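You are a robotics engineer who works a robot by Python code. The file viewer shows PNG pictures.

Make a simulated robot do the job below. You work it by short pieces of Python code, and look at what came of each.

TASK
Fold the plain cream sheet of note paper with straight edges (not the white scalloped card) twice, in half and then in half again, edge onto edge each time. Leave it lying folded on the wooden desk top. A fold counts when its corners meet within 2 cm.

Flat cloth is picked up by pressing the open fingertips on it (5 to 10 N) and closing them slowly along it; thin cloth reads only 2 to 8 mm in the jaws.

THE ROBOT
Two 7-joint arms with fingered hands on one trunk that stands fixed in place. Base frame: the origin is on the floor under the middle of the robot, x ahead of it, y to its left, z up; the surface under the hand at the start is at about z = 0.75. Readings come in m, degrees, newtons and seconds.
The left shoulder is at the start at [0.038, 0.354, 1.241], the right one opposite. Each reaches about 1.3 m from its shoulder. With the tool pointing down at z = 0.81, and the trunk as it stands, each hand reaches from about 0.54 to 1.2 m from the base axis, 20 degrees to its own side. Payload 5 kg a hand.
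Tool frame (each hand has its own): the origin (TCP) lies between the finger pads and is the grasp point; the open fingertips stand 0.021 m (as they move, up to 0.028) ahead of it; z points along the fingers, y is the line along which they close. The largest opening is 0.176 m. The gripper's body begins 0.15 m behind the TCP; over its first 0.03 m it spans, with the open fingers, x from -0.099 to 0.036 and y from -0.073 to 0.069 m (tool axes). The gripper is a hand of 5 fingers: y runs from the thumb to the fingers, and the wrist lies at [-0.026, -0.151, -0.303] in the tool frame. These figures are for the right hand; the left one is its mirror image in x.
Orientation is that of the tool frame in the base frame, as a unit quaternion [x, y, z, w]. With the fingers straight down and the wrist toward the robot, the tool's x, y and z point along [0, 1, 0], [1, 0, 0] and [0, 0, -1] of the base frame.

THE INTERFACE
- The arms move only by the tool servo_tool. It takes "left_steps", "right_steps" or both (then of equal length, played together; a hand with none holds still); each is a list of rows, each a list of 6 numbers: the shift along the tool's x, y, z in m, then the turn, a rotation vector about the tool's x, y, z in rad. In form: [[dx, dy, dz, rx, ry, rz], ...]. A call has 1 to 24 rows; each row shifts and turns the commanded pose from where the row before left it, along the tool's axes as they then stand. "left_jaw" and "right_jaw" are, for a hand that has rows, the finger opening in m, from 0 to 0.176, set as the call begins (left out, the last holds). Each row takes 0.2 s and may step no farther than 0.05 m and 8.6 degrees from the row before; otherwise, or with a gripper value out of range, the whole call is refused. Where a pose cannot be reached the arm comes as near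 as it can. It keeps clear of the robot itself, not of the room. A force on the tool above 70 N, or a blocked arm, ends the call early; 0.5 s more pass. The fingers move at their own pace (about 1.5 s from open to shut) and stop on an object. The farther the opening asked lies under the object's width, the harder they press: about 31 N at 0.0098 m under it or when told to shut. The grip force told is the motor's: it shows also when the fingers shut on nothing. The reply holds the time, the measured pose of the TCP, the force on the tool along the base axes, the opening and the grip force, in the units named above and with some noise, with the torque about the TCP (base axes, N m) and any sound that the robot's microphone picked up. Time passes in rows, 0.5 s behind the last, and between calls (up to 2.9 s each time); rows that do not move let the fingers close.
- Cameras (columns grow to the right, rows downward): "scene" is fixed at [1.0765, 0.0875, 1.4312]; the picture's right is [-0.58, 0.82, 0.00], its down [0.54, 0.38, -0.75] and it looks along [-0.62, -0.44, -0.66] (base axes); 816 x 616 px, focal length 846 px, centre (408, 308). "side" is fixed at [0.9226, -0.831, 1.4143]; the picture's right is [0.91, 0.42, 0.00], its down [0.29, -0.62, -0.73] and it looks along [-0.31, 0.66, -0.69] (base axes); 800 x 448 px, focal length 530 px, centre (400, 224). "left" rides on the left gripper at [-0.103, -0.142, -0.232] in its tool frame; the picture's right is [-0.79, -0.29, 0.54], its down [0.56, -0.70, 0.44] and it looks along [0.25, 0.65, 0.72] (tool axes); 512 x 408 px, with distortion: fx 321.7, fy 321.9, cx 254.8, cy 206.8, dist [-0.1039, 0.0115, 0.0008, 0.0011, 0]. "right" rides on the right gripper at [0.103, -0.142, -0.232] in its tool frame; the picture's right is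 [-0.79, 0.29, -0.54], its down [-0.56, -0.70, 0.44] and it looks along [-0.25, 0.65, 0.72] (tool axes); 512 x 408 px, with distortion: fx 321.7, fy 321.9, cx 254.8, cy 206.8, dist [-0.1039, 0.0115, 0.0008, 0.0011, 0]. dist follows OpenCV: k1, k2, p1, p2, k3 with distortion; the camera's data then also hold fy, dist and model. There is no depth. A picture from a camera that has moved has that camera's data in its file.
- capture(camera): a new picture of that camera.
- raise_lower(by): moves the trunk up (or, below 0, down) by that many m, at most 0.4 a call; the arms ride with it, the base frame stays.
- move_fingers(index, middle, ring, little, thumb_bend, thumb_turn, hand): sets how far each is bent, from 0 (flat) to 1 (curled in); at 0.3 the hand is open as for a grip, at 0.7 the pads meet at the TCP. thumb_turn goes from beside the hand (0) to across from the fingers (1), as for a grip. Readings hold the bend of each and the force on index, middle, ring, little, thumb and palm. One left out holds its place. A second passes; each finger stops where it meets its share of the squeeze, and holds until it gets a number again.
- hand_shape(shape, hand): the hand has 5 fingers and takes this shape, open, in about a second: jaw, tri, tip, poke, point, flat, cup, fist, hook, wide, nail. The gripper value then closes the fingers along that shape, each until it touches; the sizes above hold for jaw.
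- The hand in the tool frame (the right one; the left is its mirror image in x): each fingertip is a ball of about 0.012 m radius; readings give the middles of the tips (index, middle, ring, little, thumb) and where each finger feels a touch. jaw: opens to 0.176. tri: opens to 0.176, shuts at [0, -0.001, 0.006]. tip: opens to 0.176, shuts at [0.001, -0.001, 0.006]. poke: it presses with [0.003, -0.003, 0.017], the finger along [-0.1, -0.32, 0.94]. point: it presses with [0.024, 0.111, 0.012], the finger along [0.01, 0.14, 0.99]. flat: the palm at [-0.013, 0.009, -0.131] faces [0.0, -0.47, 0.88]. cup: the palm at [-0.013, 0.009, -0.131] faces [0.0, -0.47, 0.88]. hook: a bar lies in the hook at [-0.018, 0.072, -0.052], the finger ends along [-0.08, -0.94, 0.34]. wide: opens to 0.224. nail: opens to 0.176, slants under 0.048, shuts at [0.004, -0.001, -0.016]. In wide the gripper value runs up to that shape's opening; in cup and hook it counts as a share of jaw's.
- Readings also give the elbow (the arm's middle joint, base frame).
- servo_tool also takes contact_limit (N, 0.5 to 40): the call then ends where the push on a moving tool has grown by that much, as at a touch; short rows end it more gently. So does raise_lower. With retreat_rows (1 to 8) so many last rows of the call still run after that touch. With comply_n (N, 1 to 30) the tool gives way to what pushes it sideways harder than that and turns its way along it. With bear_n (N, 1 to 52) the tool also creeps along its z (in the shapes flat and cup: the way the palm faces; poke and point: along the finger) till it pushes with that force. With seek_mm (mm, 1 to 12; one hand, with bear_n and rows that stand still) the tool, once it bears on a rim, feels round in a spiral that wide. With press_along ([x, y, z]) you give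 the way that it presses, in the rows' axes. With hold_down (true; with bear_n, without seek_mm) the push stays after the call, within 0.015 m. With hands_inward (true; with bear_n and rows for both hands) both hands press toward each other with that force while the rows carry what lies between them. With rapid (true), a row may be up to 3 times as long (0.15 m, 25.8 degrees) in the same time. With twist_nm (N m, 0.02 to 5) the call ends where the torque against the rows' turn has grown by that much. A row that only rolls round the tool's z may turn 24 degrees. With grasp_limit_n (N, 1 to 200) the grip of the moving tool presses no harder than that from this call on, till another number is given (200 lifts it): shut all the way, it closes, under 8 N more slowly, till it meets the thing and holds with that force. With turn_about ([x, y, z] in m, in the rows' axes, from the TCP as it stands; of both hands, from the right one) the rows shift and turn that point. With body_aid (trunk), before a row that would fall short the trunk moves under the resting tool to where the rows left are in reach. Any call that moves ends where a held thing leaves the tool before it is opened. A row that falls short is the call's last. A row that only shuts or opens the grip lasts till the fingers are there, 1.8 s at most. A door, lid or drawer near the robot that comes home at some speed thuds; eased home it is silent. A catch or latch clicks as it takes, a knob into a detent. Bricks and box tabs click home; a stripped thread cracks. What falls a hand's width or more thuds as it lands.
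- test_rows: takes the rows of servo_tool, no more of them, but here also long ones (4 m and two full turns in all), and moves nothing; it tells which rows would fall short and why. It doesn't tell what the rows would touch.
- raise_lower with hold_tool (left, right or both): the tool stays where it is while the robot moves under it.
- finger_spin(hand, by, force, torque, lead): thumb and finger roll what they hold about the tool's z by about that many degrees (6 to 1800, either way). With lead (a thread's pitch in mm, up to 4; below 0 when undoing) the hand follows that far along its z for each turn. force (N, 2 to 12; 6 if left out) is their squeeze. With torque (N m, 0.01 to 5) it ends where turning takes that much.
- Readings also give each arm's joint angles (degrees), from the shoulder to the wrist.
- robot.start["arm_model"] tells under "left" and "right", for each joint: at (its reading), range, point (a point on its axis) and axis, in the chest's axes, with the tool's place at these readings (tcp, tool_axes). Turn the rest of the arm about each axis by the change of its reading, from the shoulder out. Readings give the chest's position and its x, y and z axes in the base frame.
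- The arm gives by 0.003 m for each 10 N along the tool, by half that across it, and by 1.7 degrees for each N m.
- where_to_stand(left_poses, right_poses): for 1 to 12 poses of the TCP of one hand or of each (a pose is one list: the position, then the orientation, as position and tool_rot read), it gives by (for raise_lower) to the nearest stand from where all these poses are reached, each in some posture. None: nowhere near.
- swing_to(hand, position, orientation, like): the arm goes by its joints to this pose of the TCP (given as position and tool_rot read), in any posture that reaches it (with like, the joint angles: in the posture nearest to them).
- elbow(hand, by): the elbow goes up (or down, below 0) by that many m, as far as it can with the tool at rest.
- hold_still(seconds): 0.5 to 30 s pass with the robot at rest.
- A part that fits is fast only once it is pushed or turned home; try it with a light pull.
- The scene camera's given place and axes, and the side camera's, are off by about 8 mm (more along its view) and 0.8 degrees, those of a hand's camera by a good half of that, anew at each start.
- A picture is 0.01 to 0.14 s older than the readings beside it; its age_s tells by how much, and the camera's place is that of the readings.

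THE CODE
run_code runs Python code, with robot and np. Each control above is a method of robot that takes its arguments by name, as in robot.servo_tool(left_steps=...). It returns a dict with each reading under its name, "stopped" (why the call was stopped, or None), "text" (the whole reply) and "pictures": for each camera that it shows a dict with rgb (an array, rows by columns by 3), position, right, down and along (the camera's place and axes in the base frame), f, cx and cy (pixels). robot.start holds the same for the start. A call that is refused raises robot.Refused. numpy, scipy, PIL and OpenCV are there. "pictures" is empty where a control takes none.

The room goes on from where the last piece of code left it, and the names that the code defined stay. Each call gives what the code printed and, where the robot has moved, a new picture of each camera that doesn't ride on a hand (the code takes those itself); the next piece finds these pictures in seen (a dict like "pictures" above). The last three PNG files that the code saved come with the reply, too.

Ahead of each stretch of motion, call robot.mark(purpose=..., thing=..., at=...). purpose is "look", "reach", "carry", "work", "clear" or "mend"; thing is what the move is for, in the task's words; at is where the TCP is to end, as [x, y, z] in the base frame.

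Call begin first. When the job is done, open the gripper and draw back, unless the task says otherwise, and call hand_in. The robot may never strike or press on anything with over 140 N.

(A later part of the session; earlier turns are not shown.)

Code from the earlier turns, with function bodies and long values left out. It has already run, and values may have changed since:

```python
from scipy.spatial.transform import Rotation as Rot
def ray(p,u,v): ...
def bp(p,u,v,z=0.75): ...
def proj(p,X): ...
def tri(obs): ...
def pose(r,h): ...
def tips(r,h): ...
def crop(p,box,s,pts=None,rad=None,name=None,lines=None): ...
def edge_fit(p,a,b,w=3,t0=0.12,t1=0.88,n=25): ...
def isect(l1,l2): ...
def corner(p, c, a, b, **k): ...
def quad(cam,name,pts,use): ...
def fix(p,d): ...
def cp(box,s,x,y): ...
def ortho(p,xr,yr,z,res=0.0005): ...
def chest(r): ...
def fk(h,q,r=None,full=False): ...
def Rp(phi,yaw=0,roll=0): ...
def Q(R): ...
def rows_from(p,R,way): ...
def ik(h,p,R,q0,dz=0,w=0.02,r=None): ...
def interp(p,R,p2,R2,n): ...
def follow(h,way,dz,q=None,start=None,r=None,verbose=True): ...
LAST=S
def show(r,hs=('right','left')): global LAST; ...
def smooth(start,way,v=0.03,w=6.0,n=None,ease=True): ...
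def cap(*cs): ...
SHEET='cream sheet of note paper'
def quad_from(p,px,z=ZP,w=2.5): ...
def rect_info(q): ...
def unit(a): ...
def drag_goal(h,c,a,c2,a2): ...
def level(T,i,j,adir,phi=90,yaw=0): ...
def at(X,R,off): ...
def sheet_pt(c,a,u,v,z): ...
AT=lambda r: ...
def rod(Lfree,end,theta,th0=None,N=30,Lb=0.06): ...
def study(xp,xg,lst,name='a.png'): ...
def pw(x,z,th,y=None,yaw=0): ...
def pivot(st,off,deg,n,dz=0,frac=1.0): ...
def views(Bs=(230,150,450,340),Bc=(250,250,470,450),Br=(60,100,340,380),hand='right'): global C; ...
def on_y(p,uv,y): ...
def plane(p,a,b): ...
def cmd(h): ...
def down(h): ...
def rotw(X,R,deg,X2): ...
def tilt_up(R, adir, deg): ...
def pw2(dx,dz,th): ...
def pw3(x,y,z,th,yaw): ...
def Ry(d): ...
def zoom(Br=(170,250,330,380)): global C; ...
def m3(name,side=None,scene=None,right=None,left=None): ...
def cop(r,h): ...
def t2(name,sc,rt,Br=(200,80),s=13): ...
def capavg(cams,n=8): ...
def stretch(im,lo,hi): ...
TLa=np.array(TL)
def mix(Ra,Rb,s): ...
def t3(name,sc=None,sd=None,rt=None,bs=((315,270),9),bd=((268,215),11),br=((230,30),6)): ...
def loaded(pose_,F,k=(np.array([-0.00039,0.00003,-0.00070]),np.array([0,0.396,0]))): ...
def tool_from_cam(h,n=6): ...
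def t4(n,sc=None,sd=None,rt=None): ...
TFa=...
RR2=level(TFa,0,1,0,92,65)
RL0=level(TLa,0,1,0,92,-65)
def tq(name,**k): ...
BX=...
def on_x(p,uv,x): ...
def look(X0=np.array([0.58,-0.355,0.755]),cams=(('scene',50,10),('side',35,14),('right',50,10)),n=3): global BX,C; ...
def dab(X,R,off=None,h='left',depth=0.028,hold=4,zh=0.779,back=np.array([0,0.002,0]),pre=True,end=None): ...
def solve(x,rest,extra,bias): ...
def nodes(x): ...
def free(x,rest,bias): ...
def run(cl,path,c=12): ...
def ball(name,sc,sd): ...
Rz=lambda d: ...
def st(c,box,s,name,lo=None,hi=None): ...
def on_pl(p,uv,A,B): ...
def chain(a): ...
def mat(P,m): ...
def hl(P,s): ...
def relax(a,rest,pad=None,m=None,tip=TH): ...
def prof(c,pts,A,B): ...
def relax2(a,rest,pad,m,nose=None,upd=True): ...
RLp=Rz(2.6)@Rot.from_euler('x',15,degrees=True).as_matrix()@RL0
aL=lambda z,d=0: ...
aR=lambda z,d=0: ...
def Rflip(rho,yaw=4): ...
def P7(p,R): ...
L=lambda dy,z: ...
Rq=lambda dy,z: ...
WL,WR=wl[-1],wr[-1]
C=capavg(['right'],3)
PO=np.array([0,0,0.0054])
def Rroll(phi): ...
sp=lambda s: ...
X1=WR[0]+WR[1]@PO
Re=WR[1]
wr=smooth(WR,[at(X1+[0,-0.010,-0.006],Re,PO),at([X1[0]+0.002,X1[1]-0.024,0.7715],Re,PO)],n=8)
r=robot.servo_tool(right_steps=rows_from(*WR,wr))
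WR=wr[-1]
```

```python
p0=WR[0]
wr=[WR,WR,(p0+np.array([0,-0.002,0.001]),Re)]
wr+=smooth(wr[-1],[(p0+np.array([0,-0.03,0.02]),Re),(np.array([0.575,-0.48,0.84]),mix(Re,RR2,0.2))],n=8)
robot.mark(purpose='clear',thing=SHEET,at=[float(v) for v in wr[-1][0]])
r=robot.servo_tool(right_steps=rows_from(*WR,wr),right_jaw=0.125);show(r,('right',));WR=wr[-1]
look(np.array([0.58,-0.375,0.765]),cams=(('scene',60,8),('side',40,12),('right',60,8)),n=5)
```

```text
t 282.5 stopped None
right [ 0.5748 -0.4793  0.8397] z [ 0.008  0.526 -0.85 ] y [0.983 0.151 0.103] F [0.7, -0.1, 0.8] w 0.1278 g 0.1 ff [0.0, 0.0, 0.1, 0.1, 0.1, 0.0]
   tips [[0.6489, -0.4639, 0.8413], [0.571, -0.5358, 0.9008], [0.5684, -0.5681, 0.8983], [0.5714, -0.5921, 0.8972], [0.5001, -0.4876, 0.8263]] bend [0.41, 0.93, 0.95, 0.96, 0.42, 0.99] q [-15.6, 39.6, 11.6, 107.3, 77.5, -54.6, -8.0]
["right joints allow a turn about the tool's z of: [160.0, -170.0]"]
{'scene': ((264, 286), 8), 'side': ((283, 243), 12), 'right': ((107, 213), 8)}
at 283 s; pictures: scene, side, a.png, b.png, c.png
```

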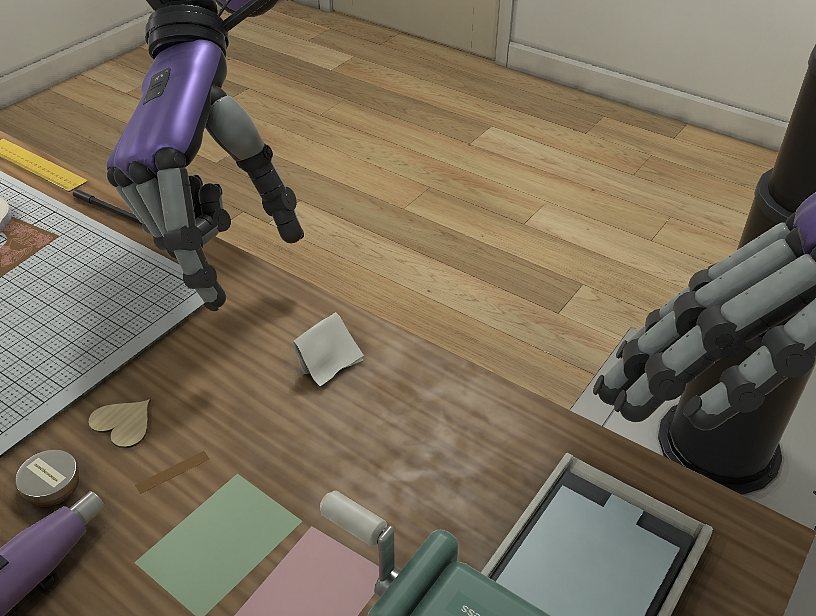

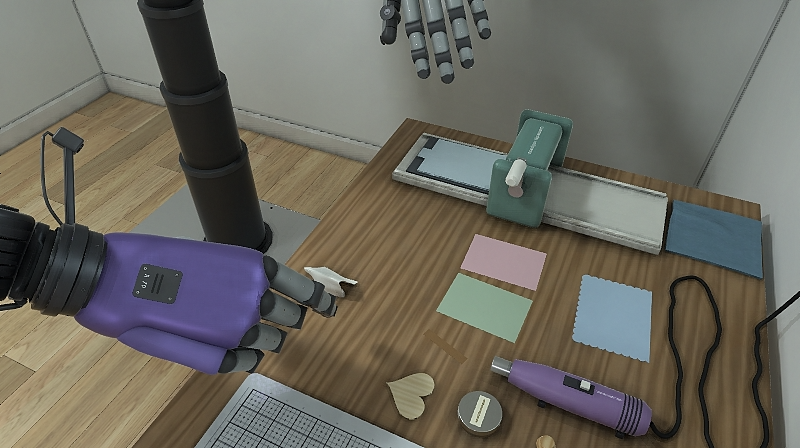

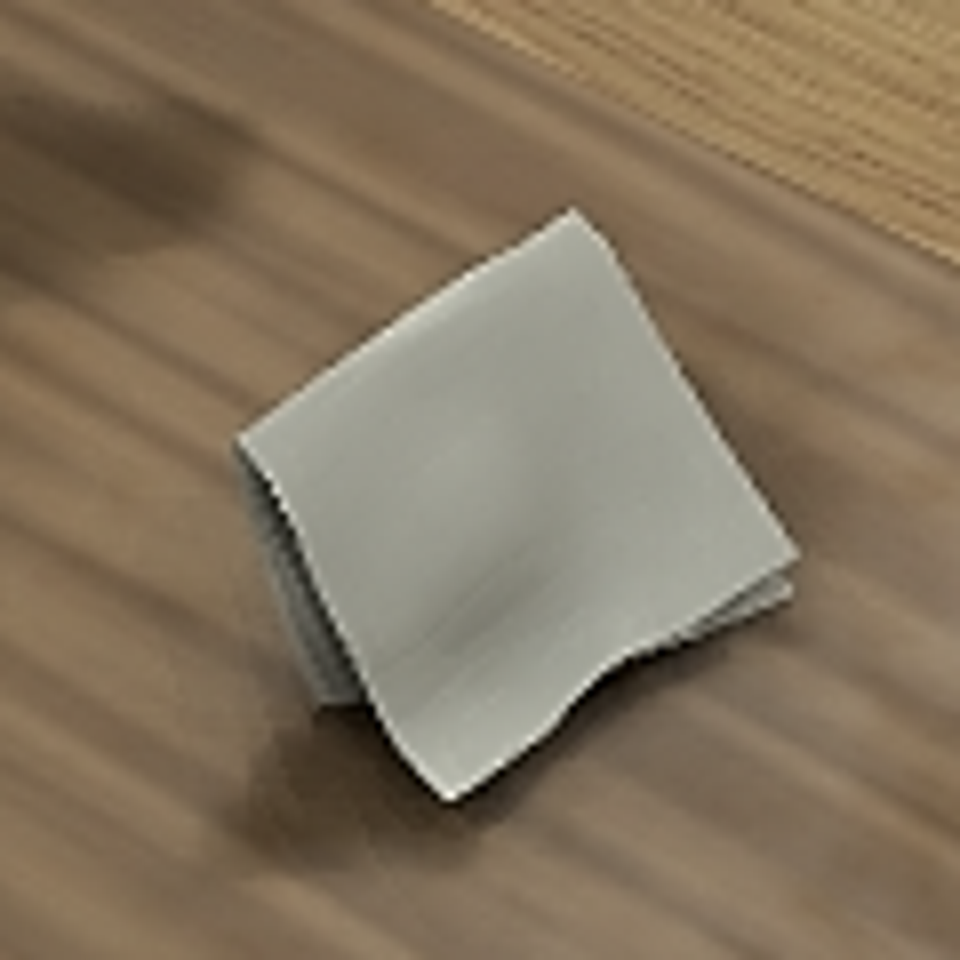

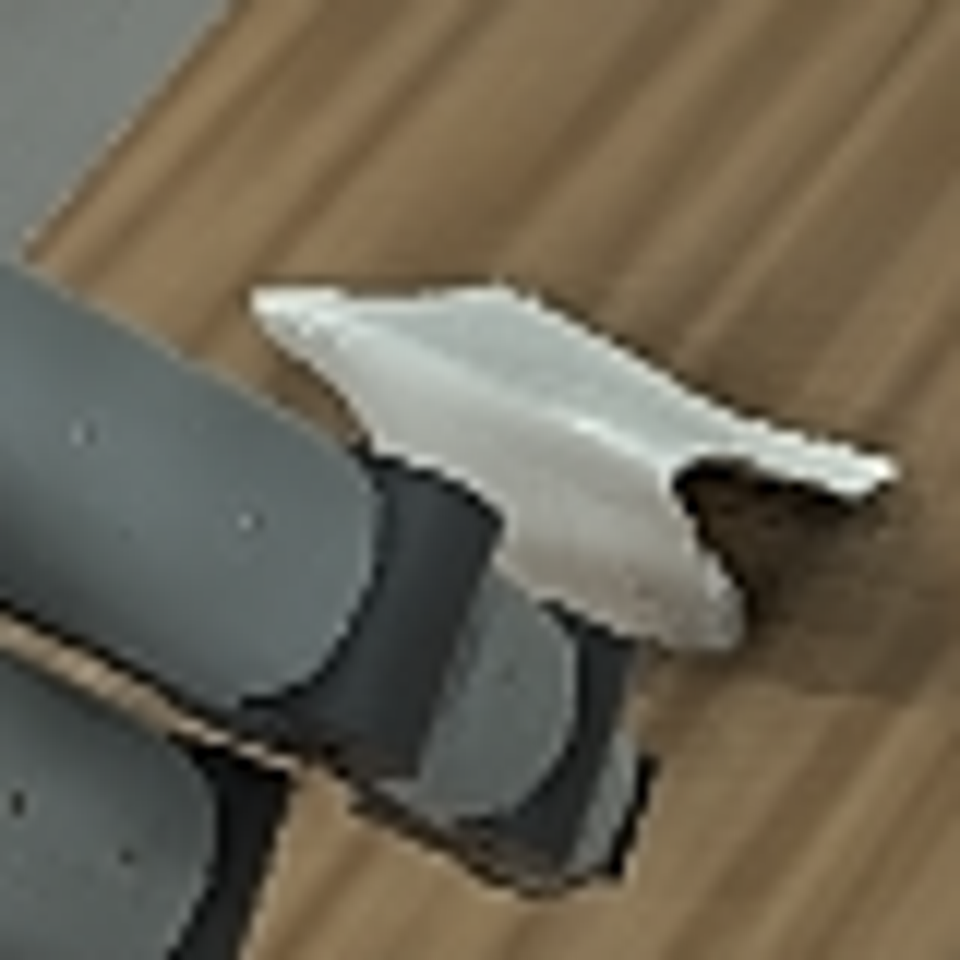

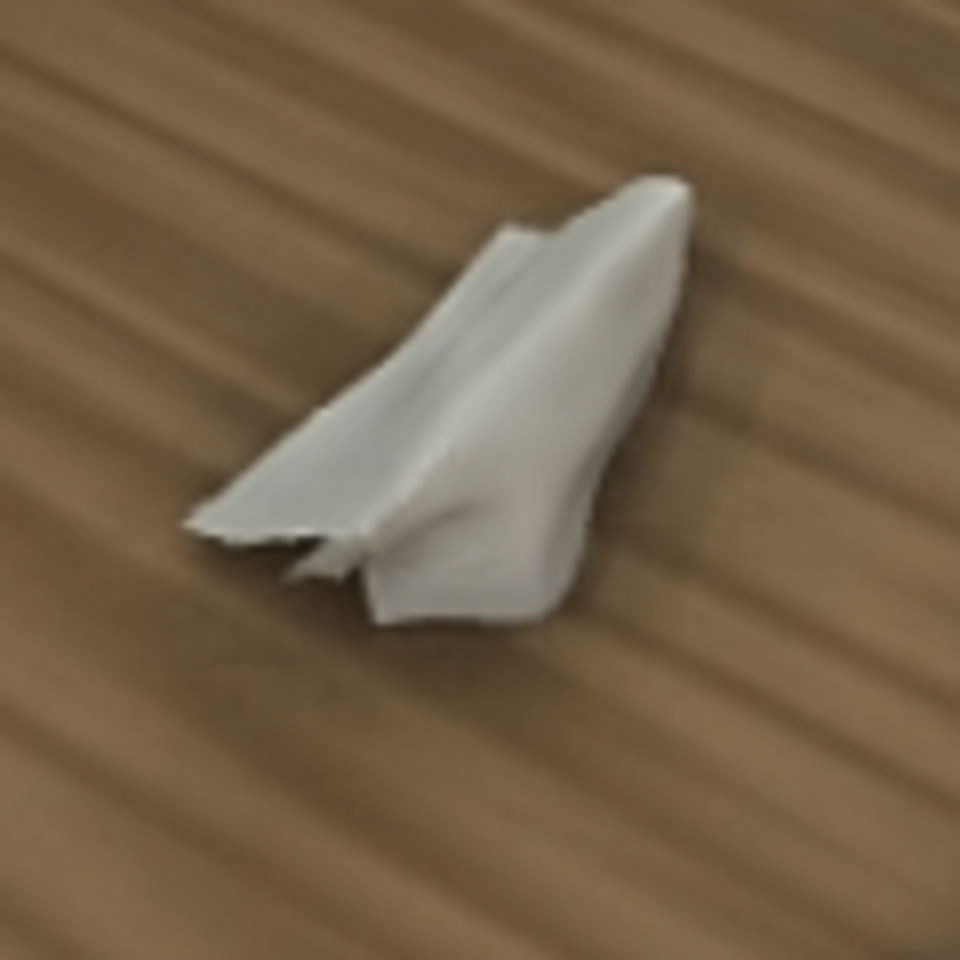

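```python
cr=tq('cross',scene=(233,438),side=(672,475),right=(688,188))
no=tq('nose open',scene=(575,207),side=(250,292),right=(360,535))
c1=tq('c1',scene=(802,553),side=(500,285),right=(183,527))
eL=tq('eL',scene=(450,803),side=(900,470),right=(508,226))
eF=tq('eF',scene=(322,707),side=(742,640))
for nm,uv in(('c4?',(378,622)),('ridge',(555,612)),('c3',(283,580)),('edge',(585,540)),('edge2',(620,440))):
    print(nm,[bp(C['right'],*cp(*BX['right'],*uv),z).round(4).tolist() for z in(0.751,0.758,0.765)])
C.update(capavg(['right'],15))
B=BX['right'][0]
st('right',(B[0]+15,B[1]+35,B[0]+90,B[1]+90),13,'a.png',lo=50,hi=180)
```

```text
cross [ 0.6176 -0.3862  0.7979] [0.0001 0.0002 0.0003]
nose open [ 0.5513 -0.3805  0.7949] [0.0004 0.0006 0.0003]
c1 [ 0.5583 -0.3366  0.7563] [0.0004 0.0001 0.0003]
eL [ 0.6257 -0.3448  0.7585] [0.0001 0.0001 0.0001]
eF [ 0.6176 -0.375   0.7521] [0.0001 0.0001]
c4? [[0.5618, -0.3677, 0.751], [0.5587, -0.3713, 0.758], [0.5556, -0.375, 0.765]]
ridge [[0.5752, -0.3883, 0.751], [0.5718, -0.3915, 0.758], [0.5684, -0.3946, 0.765]]
c3 [[0.5608, -0.3518, 0.751], [0.5577, -0.3558, 0.758], [0.5546, -0.3597, 0.765]]
edge [[0.5873, -0.3851, 0.751], [0.5836, -0.3883, 0.758], [0.58, -0.3915, 0.765]]
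edge2 [[0.6045, -0.3795, 0.751], [0.6005, -0.3828, 0.758], [0.5964, -0.3862, 0.765]]
at 283 s; pictures: a.png
```

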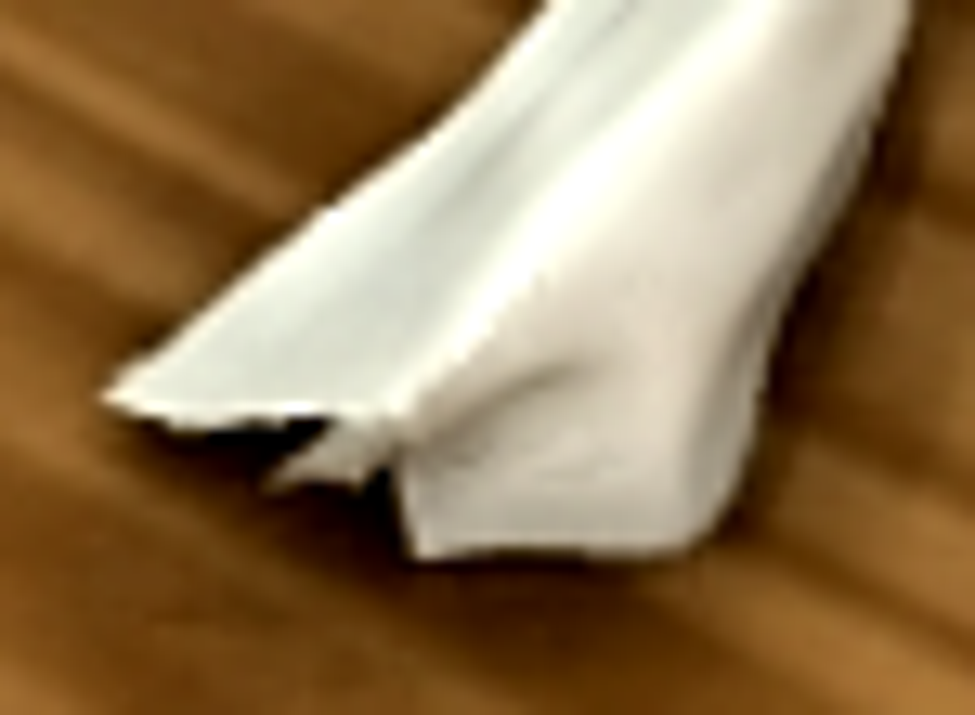

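```python
RLt=Rot.from_euler('y',-2.3,degrees=True).as_matrix()@Rz(-5)@RL0
print((RLt@(TLa[:]-TLa[0]).T).T.round(4).tolist())
aT=lambda dy,dz:at([0.563+0.05*dy,-0.3753+dy,0.8055+dz],RLt,TLa[0])
wl=smooth(WL,[at([0.580,-0.20,0.885],mix(RLp,RLt,0.6),TLa[0]),aT(0.045,0.012),aT(0.012,0.0005)],n=15)
wl+=[aT(*v) for v in((0.005,0),(-0.002,0),(-0.009,-0.0008),(-0.016,-0.002),(-0.023,-0.004),(-0.030,-0.007),(-0.036,-0.0105),(-0.040,-0.013))]
RRw=Rz(-4)@RR2
Rwait=at([0.603,-0.535,0.805],RRw,TFa[1])
wr=smooth(WR,[(np.array([0.54,-0.62,0.81]),mix(WR[1],RRw,0.55)),Rwait],n=14);wr+=[wr[-1]]*(len(wl)-len(wr))
for w in wr[:14:2]:print((w[0]+(w[1]@TFa.T).T).round(3)[[1,3,4]].tolist())
rl=rows_from(*WL,wl);rr=rows_from(*WR,wr)
print(np.linalg.norm(np.array(rl)[:,:3],axis=1).round(3),np.degrees(np.linalg.norm(np.array(rr)[:,3:],axis=1).max()))
print(robot.test_rows(right_steps=rr,left_steps=rl)['text'][:600])
print(robot.test_rows(left_steps=rows_from(*WL,[wl[-1],at([0.563,-0.43,0.745],Rz(-5)@RL0,TLa[0])]),right_steps=rows_from(*WR,[Rwait,Rwait]))['text'][:300])
```

```text
[[0.0, 0.0, 0.0], [0.0434, -0.0038, 0.0017], [0.072, 0.0209, 0.0179], [0.0912, 0.0728, 0.0401], [-0.0769, 0.0495, 0.0223]]
[[0.757, -0.493, 0.881], [0.721, -0.582, 0.862], [0.653, -0.456, 0.956]]
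[[0.745, -0.505, 0.884], [0.721, -0.599, 0.872], [0.634, -0.474, 0.951]]
[[0.727, -0.517, 0.883], [0.715, -0.614, 0.879], [0.608, -0.495, 0.94]]
[[0.701, -0.525, 0.875], [0.704, -0.623, 0.881], [0.577, -0.516, 0.922]]
[[0.671, -0.529, 0.859], [0.688, -0.625, 0.877], [0.543, -0.534, 0.898]]
[[0.64, -0.533, 0.837], [0.667, -0.622, 0.866], [0.512, -0.551, 0.868]]
[[0.613, -0.534, 0.814], [0.648, -0.618, 0.851], [0.486, -0.564, 0.841]]
[0.017 0.021 0.024 0.027 0.029 0.031 0.032 0.032 0.032 0.031 0.03  0.027 0.024 0.021 0.017 0.007 0.007 0.007 0.007 0.007 0.008 0.007 0.005] 5.719863536476954
every row is in reach
left fingertips at the last pose, as now bent (base frame): [[0.563, -0.415, 0.793], [0.607, -0.42, 0.794], [0.635, -0.394, 0.81], [0.653, -0.342, 0.832], [0.485, -0.366, 0.815]]
right fingertips at the last pose, as now bent (base frame): [[0.546, -0.626, 0.754], [0.505, -0.702, 0.84], [0.524, -0.72, 0.86], [0.539, -0.73, 0.875], [0.478, -0.761, 0.747]]
every row is in reach
left fingertips at the last pose, as now bent (base frame): [[0.565, -0.43, 0.745], [0.608, -0.434, 0.745], [0.638, -0.408, 0.76], [0.656, -0.356, 0.781], [0.488, -0.381, 0.77]]
right fingertips at the last pose, as now bent (base frame): [[0.546, -0.626, 0.754], [0.505, -0.702
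at 283 s; pictures: scene, side
```

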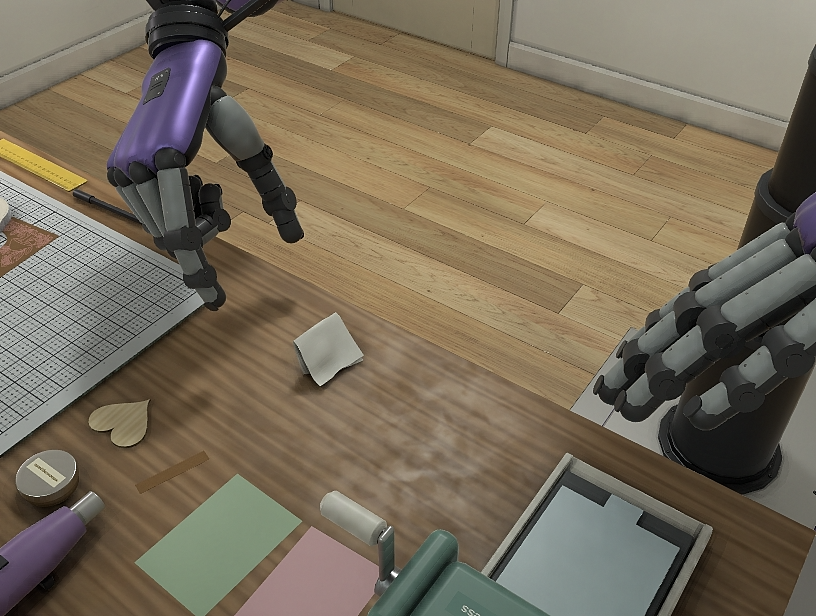

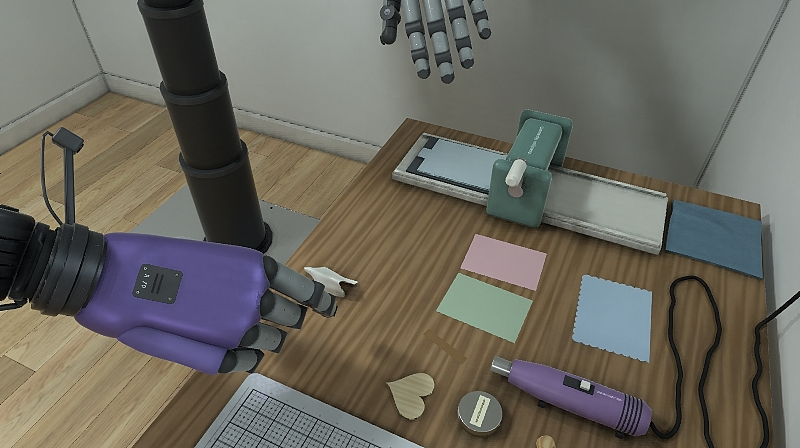

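```python
aT=lambda dy,dz:at([0.563+0.05*dy,-0.3740+dy,0.8035+dz],RLt,TLa[0])
wl=smooth(WL,[at([0.580,-0.20,0.885],mix(RLp,RLt,0.6),TLa[0]),aT(0.045,0.012),aT(0.012,0.0)],n=15)
wr=smooth(WR,[(np.array([0.54,-0.62,0.81]),mix(WR[1],RRw,0.55)),Rwait],n=15)
robot.mark(purpose='reach',thing=SHEET,at=[float(v) for v in wl[-1][0]])
r=robot.hand_shape(shape='flat',hand='right');show(r,('right',))
print(np.abs(np.array(r['right_fingertips'])-TFa).max())
assert np.abs(np.array(r['right_fingertips'])-TFa).max()<0.02
r=robot.servo_tool(right_steps=rows_from(*WR,wr),left_steps=rows_from(*WL,wl));show(r);WL,WR=wl[-1],wr[-1]
print(LAST['right_fingertips'])
```

```text
t 283.4 stopped None
right [ 0.5751 -0.4806  0.8411] z [ 0.011  0.532 -0.847] y [0.983 0.147 0.105] F [1.3, -0.4, 1.1] w 0.1682 g 0.2 ff [0.0, 0.0, 0.0, 0.0, 0.1, 0.1]
   tips [[0.7336, -0.4609, 0.9026], [0.7505, -0.4834, 0.8697], [0.7397, -0.5191, 0.8521], [0.7093, -0.5728, 0.8454], [0.6535, -0.4441, 0.9618]] bend [0.02, 0.04, 0.07, 0.13, 0.32, 0.06] q [-15.7, 39.5, 11.8, 107.2, 77.9, -54.5, -8.2]
0.0142
t 286.9 stopped None
right [ 0.5118 -0.6929  0.7582] z [ 0.199 -0.04  -0.979] y [0.448 0.892 0.055] F [0.5, 0.0, -0.6] w 0.1682 g 0.0 ff [0.0, 0.0, 0.0, 0.0, 0.0, 0.0]
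   tips [[0.5603, -0.5325, 0.8055], [0.6054, -0.534, 0.805], [0.631, -0.5643, 0.8201], [0.6427, -0.6148, 0.8469], [0.478, -0.5689, 0.8298]] bend [0.0, 0.0, 0.0, 0.0, 0.7, 0.0] q [-19.7, 48.7, 16.0, 93.2, 89.6, -64.0, -86.3]
left [ 0.5423 -0.1961  0.7566] z [ 0.233  0.03  -0.972] y [ 0.313 -0.949  0.046] F [1.4, 0.4, 0.2] w 0.0 g 0.1 ff [0.0, 0.1, 0.0, 0.1, 0.0, 0.0]
   tips [[0.5658, -0.364, 0.8014], [0.6094, -0.3681, 0.8019], [0.6385, -0.3411, 0.818], [0.6566, -0.2892, 0.8405], [0.4888, -0.3149, 0.8245]] bend [0.0, 0.0, 0.0, 0.02, 0.7, 0.0] q [54.8, 9.5, -98.4, 96.3, 21.2, -50.5, 29.9]
["left joints allow a turn about the tool's z of: [120.0, -110.0]", "right joints allow a turn about the tool's z of: [120.0, -140.0]"]
[[0.0206, 0.1675, -0.043], [-0.0193, 0.1863, -0.0335], [-0.0581, 0.1716, -0.042], [-0.0963, 0.1332, -0.0639], [0.0712, 0.0994, -0.0817]]
at 287 s; pictures: scene, side
```

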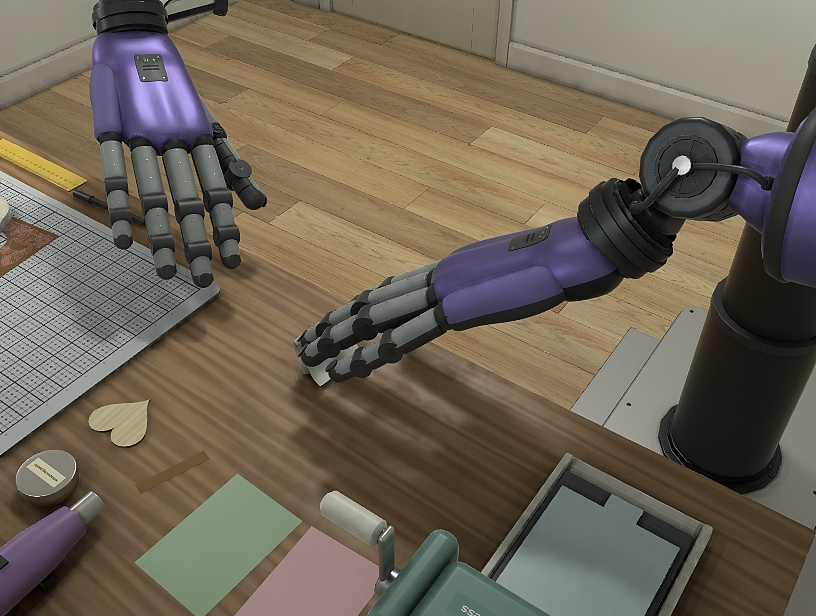

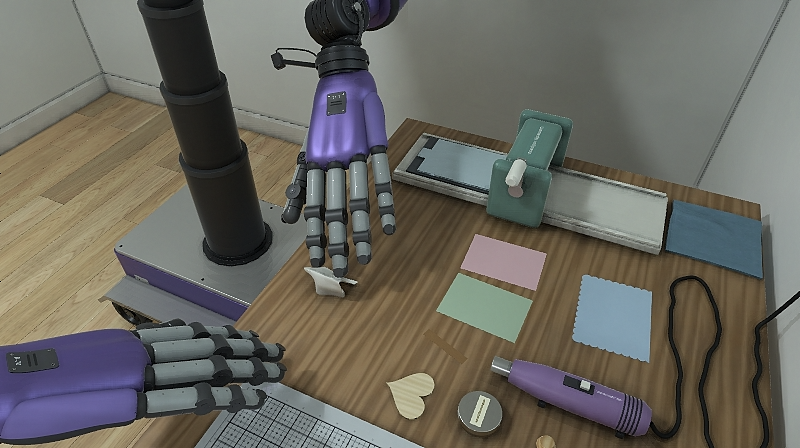

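```python
look(np.array([0.585,-0.375,0.785]),cams=(('side',40,12),('scene',50,10)),n=4)
crop(C['side'],(*BX['side'][0],BX['side'][0][0]+80,BX['side'][0][1]+80),12,pts=np.vstack([tips(LAST,'left')[:2],[cr,no,eF,eL]]),rad=0.011,name='a.png')
print(cmd('left')[0]-WL[0])
```

```text
{'side': ((284, 235), 12), 'scene': ((270, 286), 10)}
left cmd-meas [0.0004 0.001  0.0007] [-0.55 -0.53 -0.33] fit 0.0009
[0.0006 0.0001 0.0006]
at 287 s; pictures: scene, side, b.png, a.png
```

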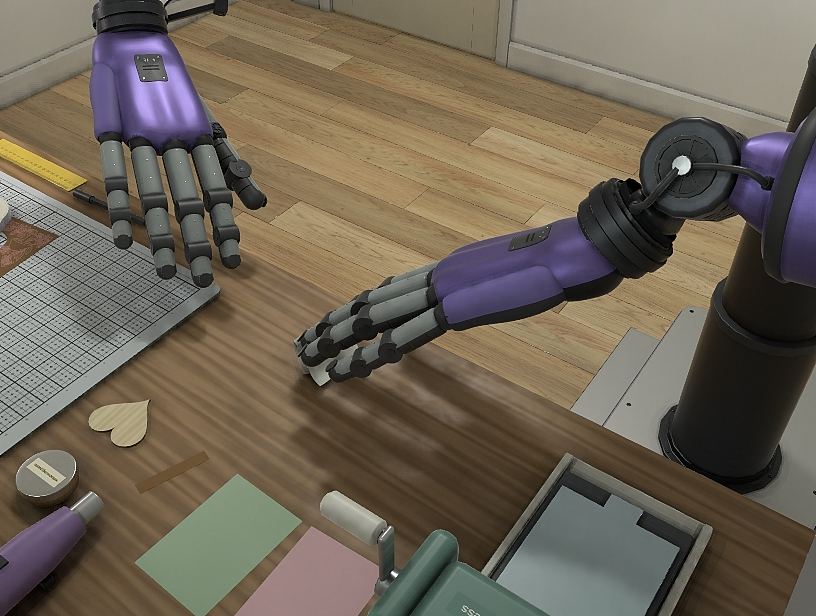

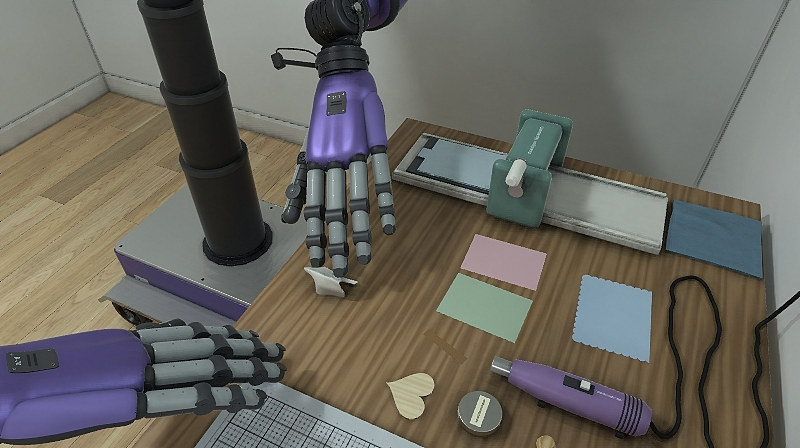

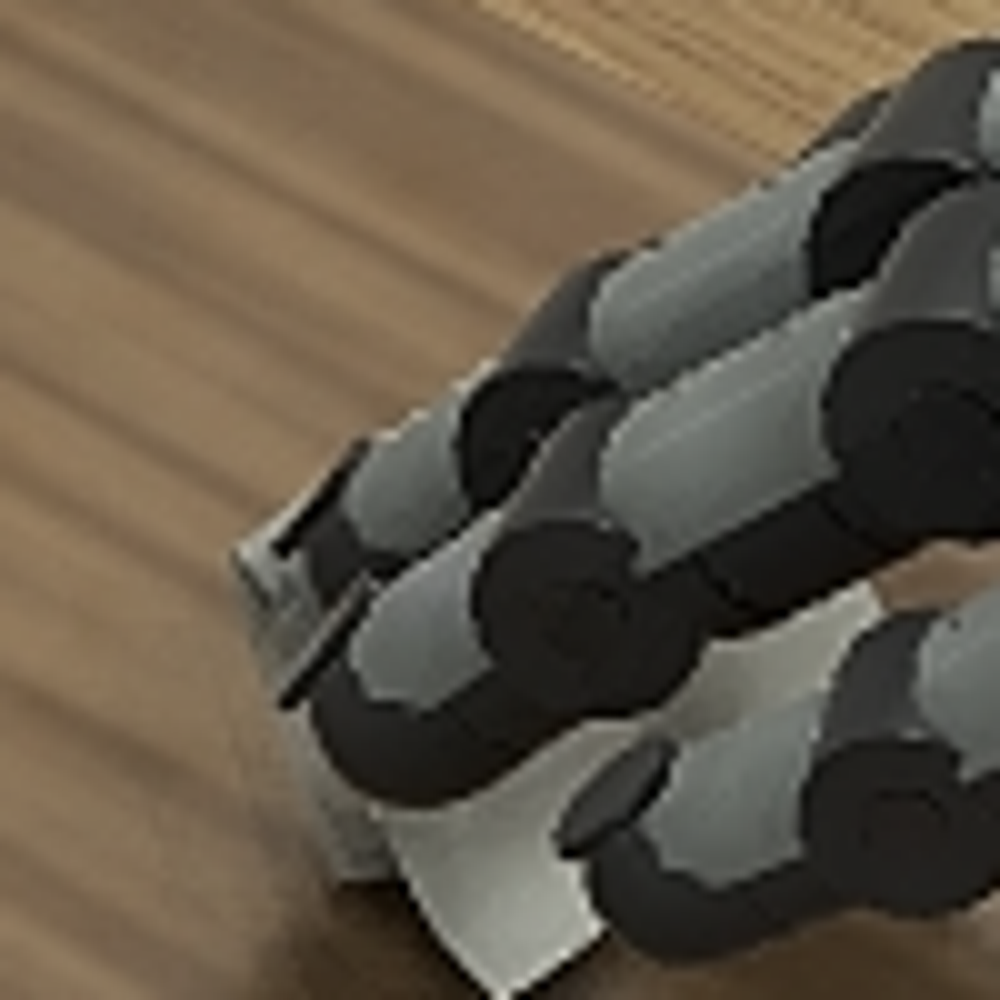

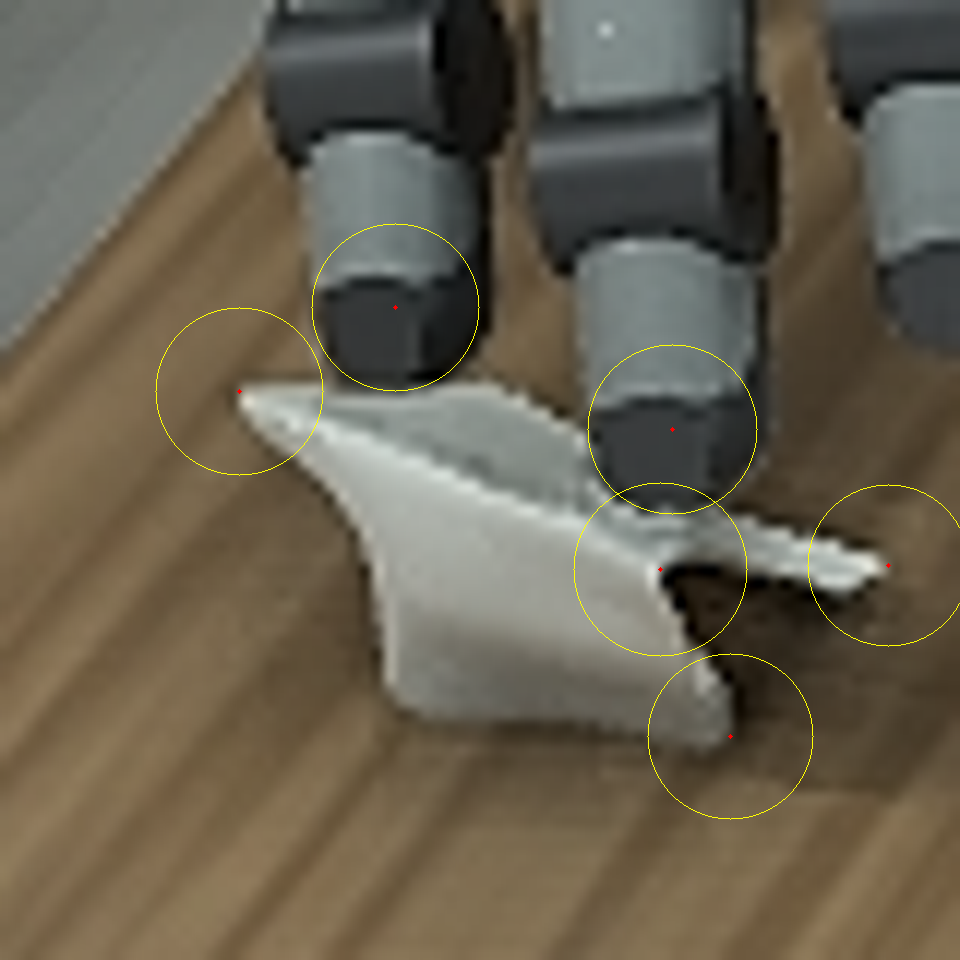

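```python
wl=[aT(dy,dz+0.003) for dy,dz in((0.008,-0.001),(0.003,0),(-0.003,0),(-0.010,-0.0008),(-0.017,-0.002),(-0.024,-0.004),(-0.031,-0.007),(-0.037,-0.0105),(-0.041,-0.013))]
robot.mark(purpose='work',thing=SHEET,at=[float(v) for v in wl[-1][0]])
r=robot.servo_tool(left_steps=rows_from(*WL,wl));show(r,('left',));WL=wl[-1]
look(np.array([0.585,-0.41,0.765]),cams=(('side',40,12),('scene',55,9),('left',60,8)),n=4)
```

```text
t 289.3 stopped None
left [ 0.5399 -0.2478  0.7477] z [ 0.236  0.022 -0.972] y [ 0.312 -0.949  0.054] F [0.2, -0.2, 0.1] w 0.0 g 0.2 ff [0.2, 0.0, 0.0, 0.0, 0.0, 0.0]
   tips [[0.5631, -0.4154, 0.7938], [0.6067, -0.4195, 0.7945], [0.6357, -0.3924, 0.8105], [0.6539, -0.3404, 0.8327], [0.4861, -0.366, 0.8163]] bend [0.0, 0.0, 0.0, 0.02, 0.7, 0.0] q [53.7, 3.6, -98.4, 90.1, 20.6, -49.8, 30.1]
["left joints allow a turn about the tool's z of: [100.0, -90.0]"]
{'side': ((274, 259), 12), 'scene': ((243, 281), 9), 'left': ((155, 88), 8)}
at 290 s; pictures: scene, side, a.png, b.png, c.png
```

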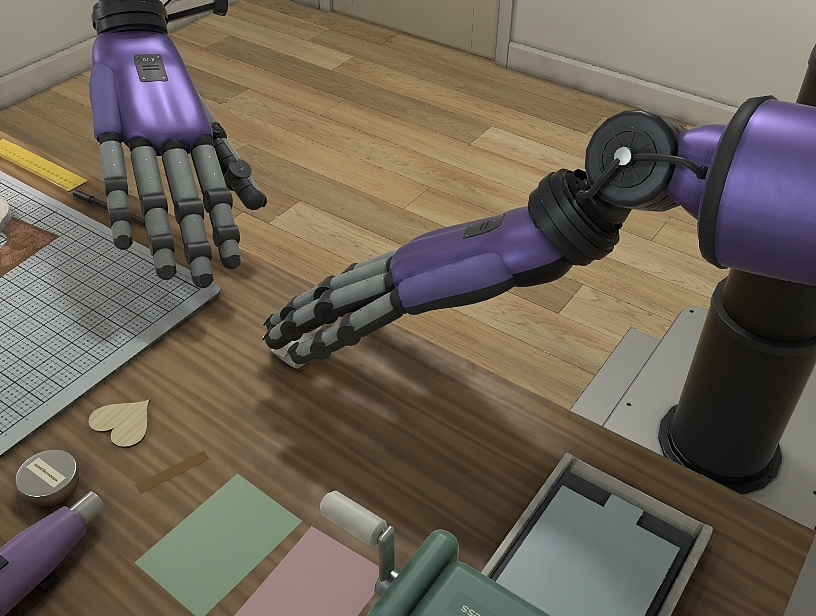

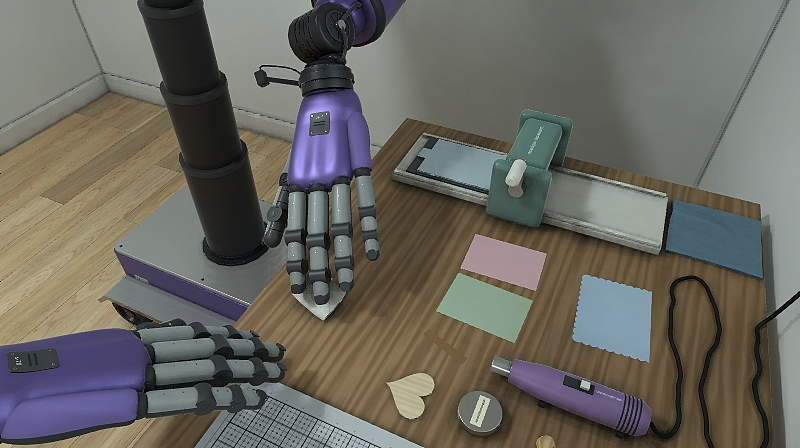

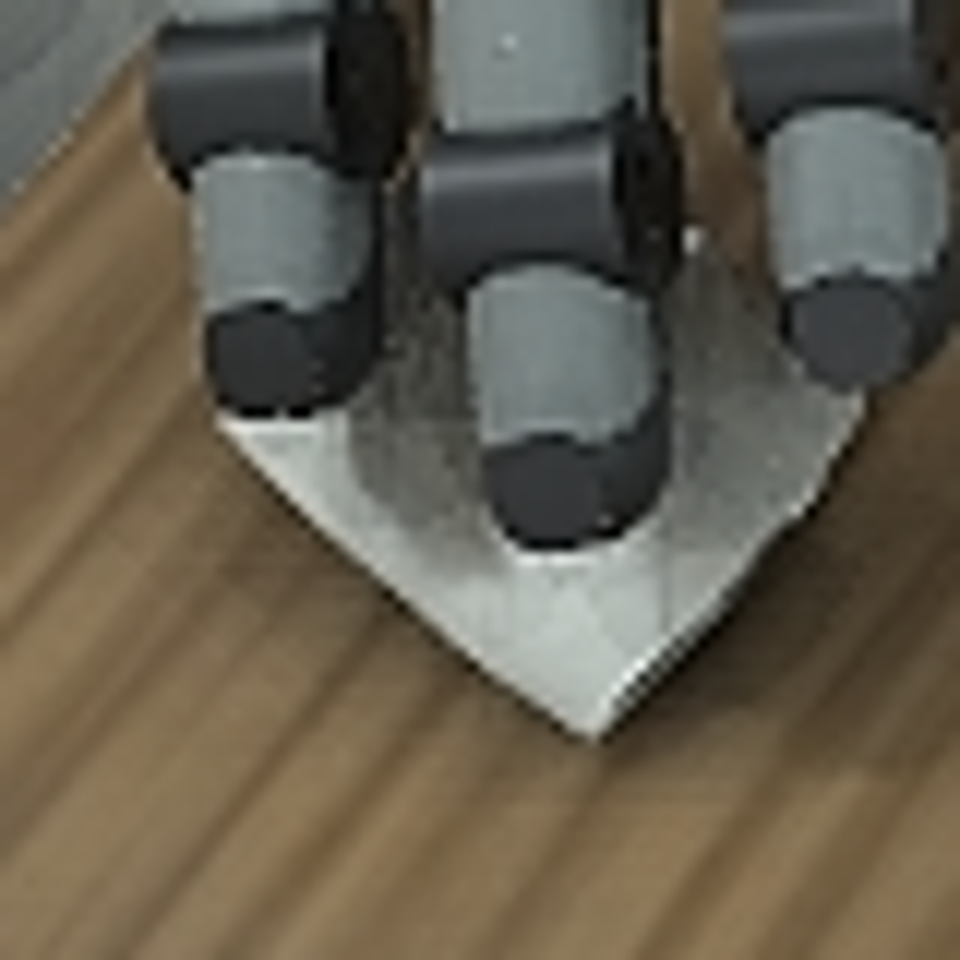

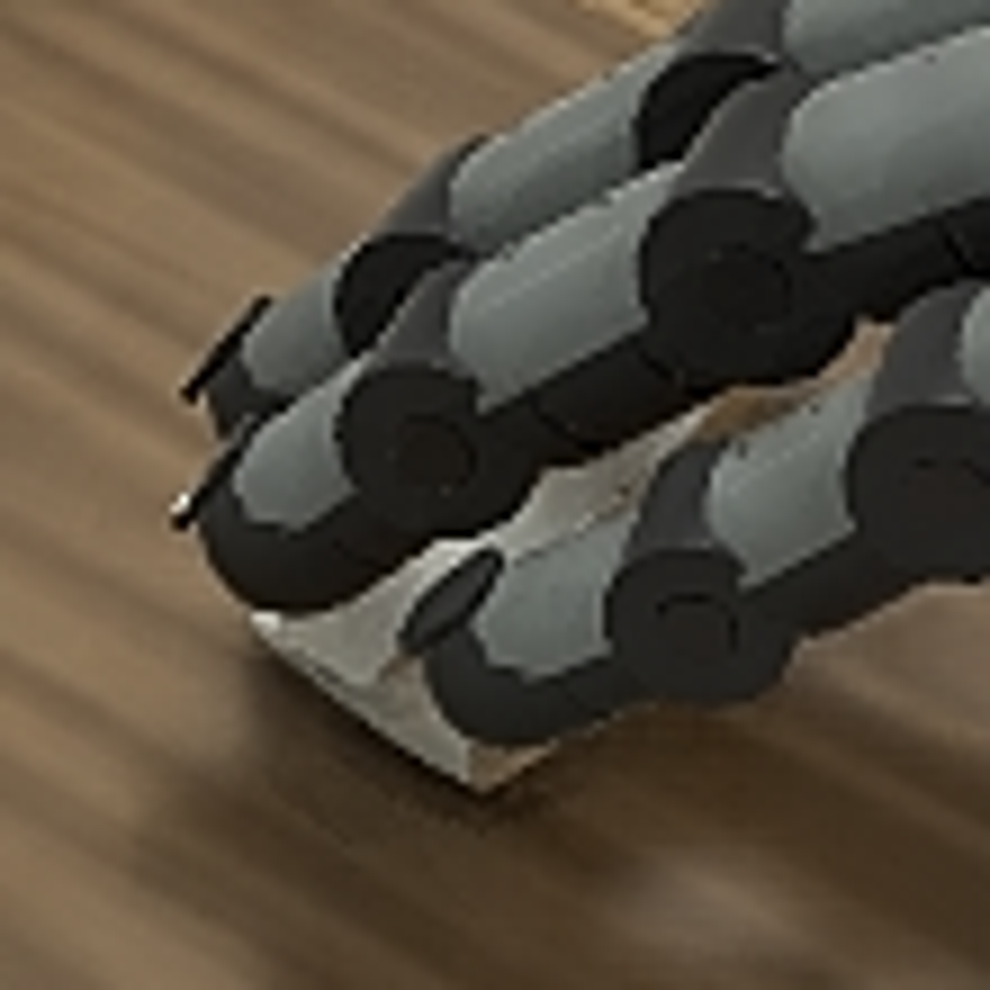

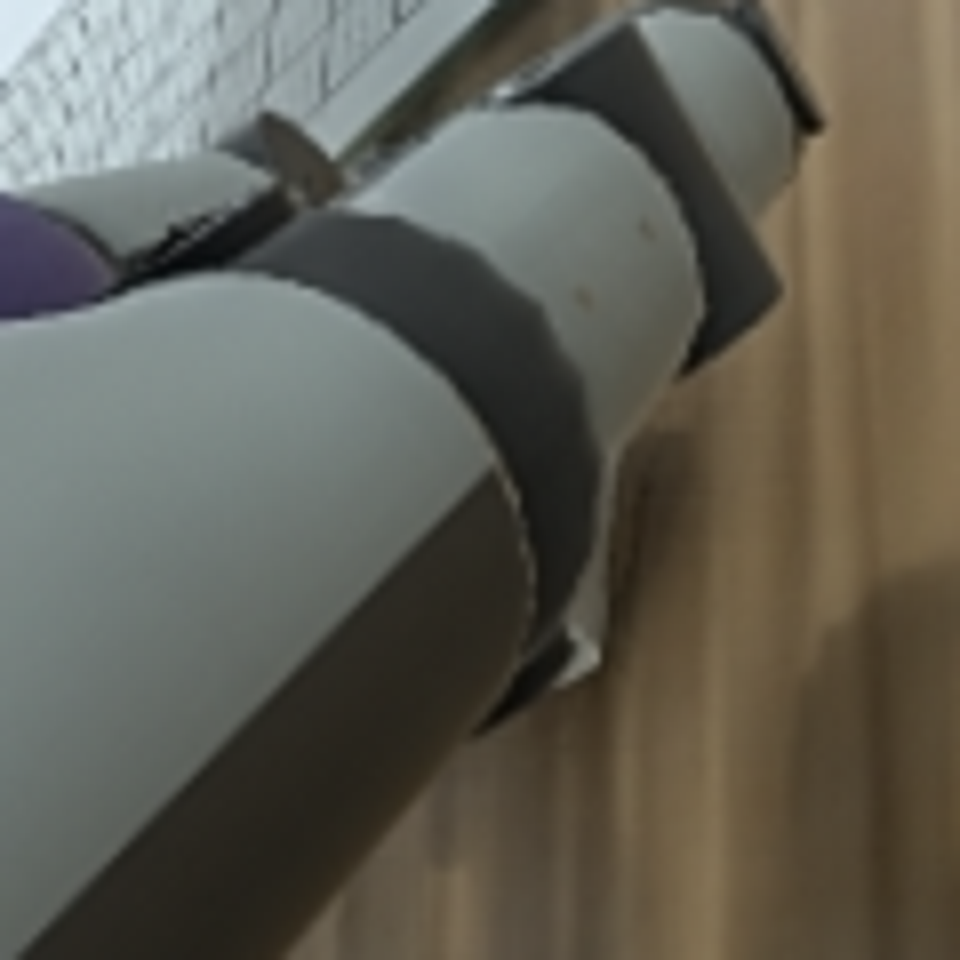

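```python
cr=tq('cross',scene=(172,508),side=(597,742))
eF=tq('eF',scene=(482,797),side=(803,518))
for z in(0.752,0.758,0.764,0.77):print(z,'cross',bp(C['side'],*cp(*BX['side'],597,742),z).round(4),'no',bp(C['side'],*cp(*BX['side'],218,420),z).round(4),'eL',bp(C['side'],*cp(*BX['side'],865,400),z+0.01).round(4))
C.update(capavg(['scene','side'],15))
st('scene',(255,318,335,378),12,'a.png',lo=20,hi=170)
st('side',(288,272,352,326),15,'b.png',lo=30,hi=220)
```

```text
cross [ 0.6165 -0.4392  0.7694] [0.0027 0.0027]
eF [ 0.617  -0.3873  0.7515] [0.0003 0.0003]
0.752 cross [ 0.6113 -0.43    0.752 ] no [ 0.5387 -0.4056  0.752 ] eL [ 0.6199 -0.3739  0.762 ]
0.758 cross [ 0.6141 -0.4336  0.758 ] no [ 0.5422 -0.4094  0.758 ] eL [ 0.6227 -0.378   0.768 ]
0.764 cross [ 0.6169 -0.4371  0.764 ] no [ 0.5456 -0.4132  0.764 ] eL [ 0.6255 -0.3822  0.774 ]
0.77 cross [ 0.6197 -0.4407  0.77  ] no [ 0.5491 -0.417   0.77  ] eL [ 0.6282 -0.3863  0.78  ]
at 290 s; pictures: a.png, b.png
```

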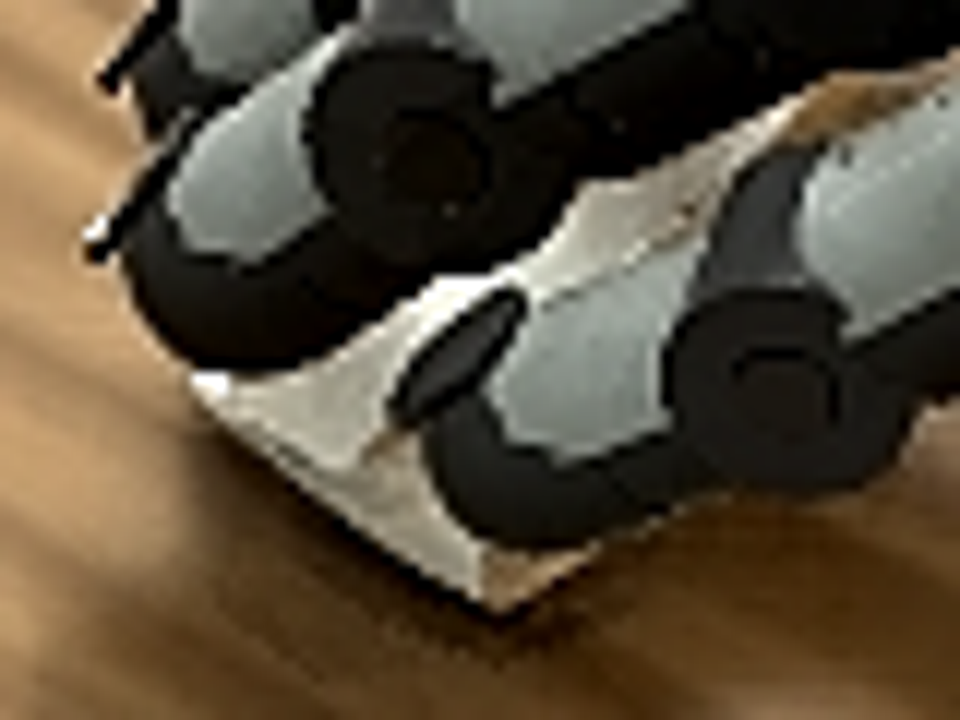

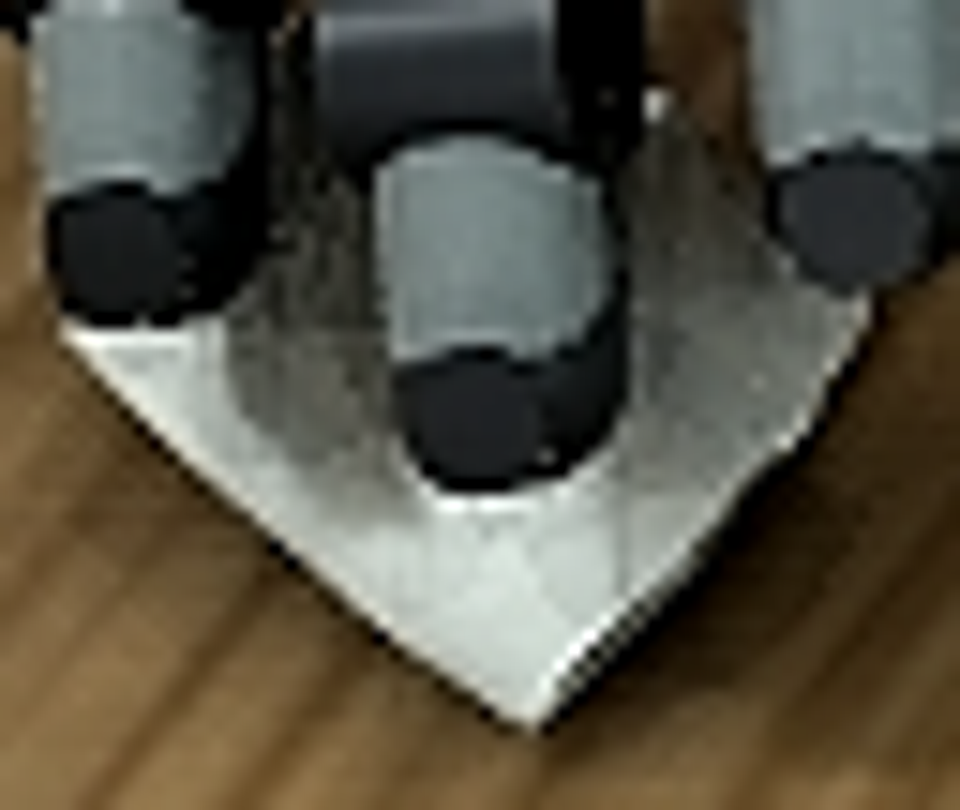

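```python
RLb=Rz(-12)@RL0
wl=smooth(WL,[at([0.562,-0.408,0.812],mix(RLt,RLb,0.3),TLa[0]),at([0.572,-0.315,0.822],RLb,TLa[0])],n=8)
robot.mark(purpose='look',thing=SHEET,at=[float(v) for v in wl[-1][0]])
r=robot.servo_tool(left_steps=rows_from(*WL,wl));show(r,('left',));WL=wl[-1]
look(np.array([0.585,-0.405,0.765]),cams=(('side',40,12),('scene',55,9),('left',60,8)),n=8)
```

```text
t 291.6 stopped None
left [ 0.5691 -0.1466  0.776 ] z [ 0.201 -0.014 -0.979] y [ 0.189 -0.981  0.053] F [0.8, -0.2, -1.1] w 0.0 g 0.1 ff [0.0, 0.1, 0.1, 0.1, 0.1, 0.1]
   tips [[0.5722, -0.3155, 0.8231], [0.6149, -0.3252, 0.8223], [0.6477, -0.3019, 0.837], [0.6732, -0.2526, 0.858], [0.503, -0.2565, 0.8477]] bend [0.0, 0.0, 0.0, 0.02, 0.7, 0.0] q [61.2, 15.8, -100.4, 98.0, 34.3, -40.6, 19.0]
["left joints allow a turn about the tool's z of: [20.0, -130.0]"]
{'side': ((275, 257), 12), 'scene': ((246, 283), 9), 'left': ((171, 49), 8)}
at 292 s; pictures: scene, side, a.png, b.png, c.png
```

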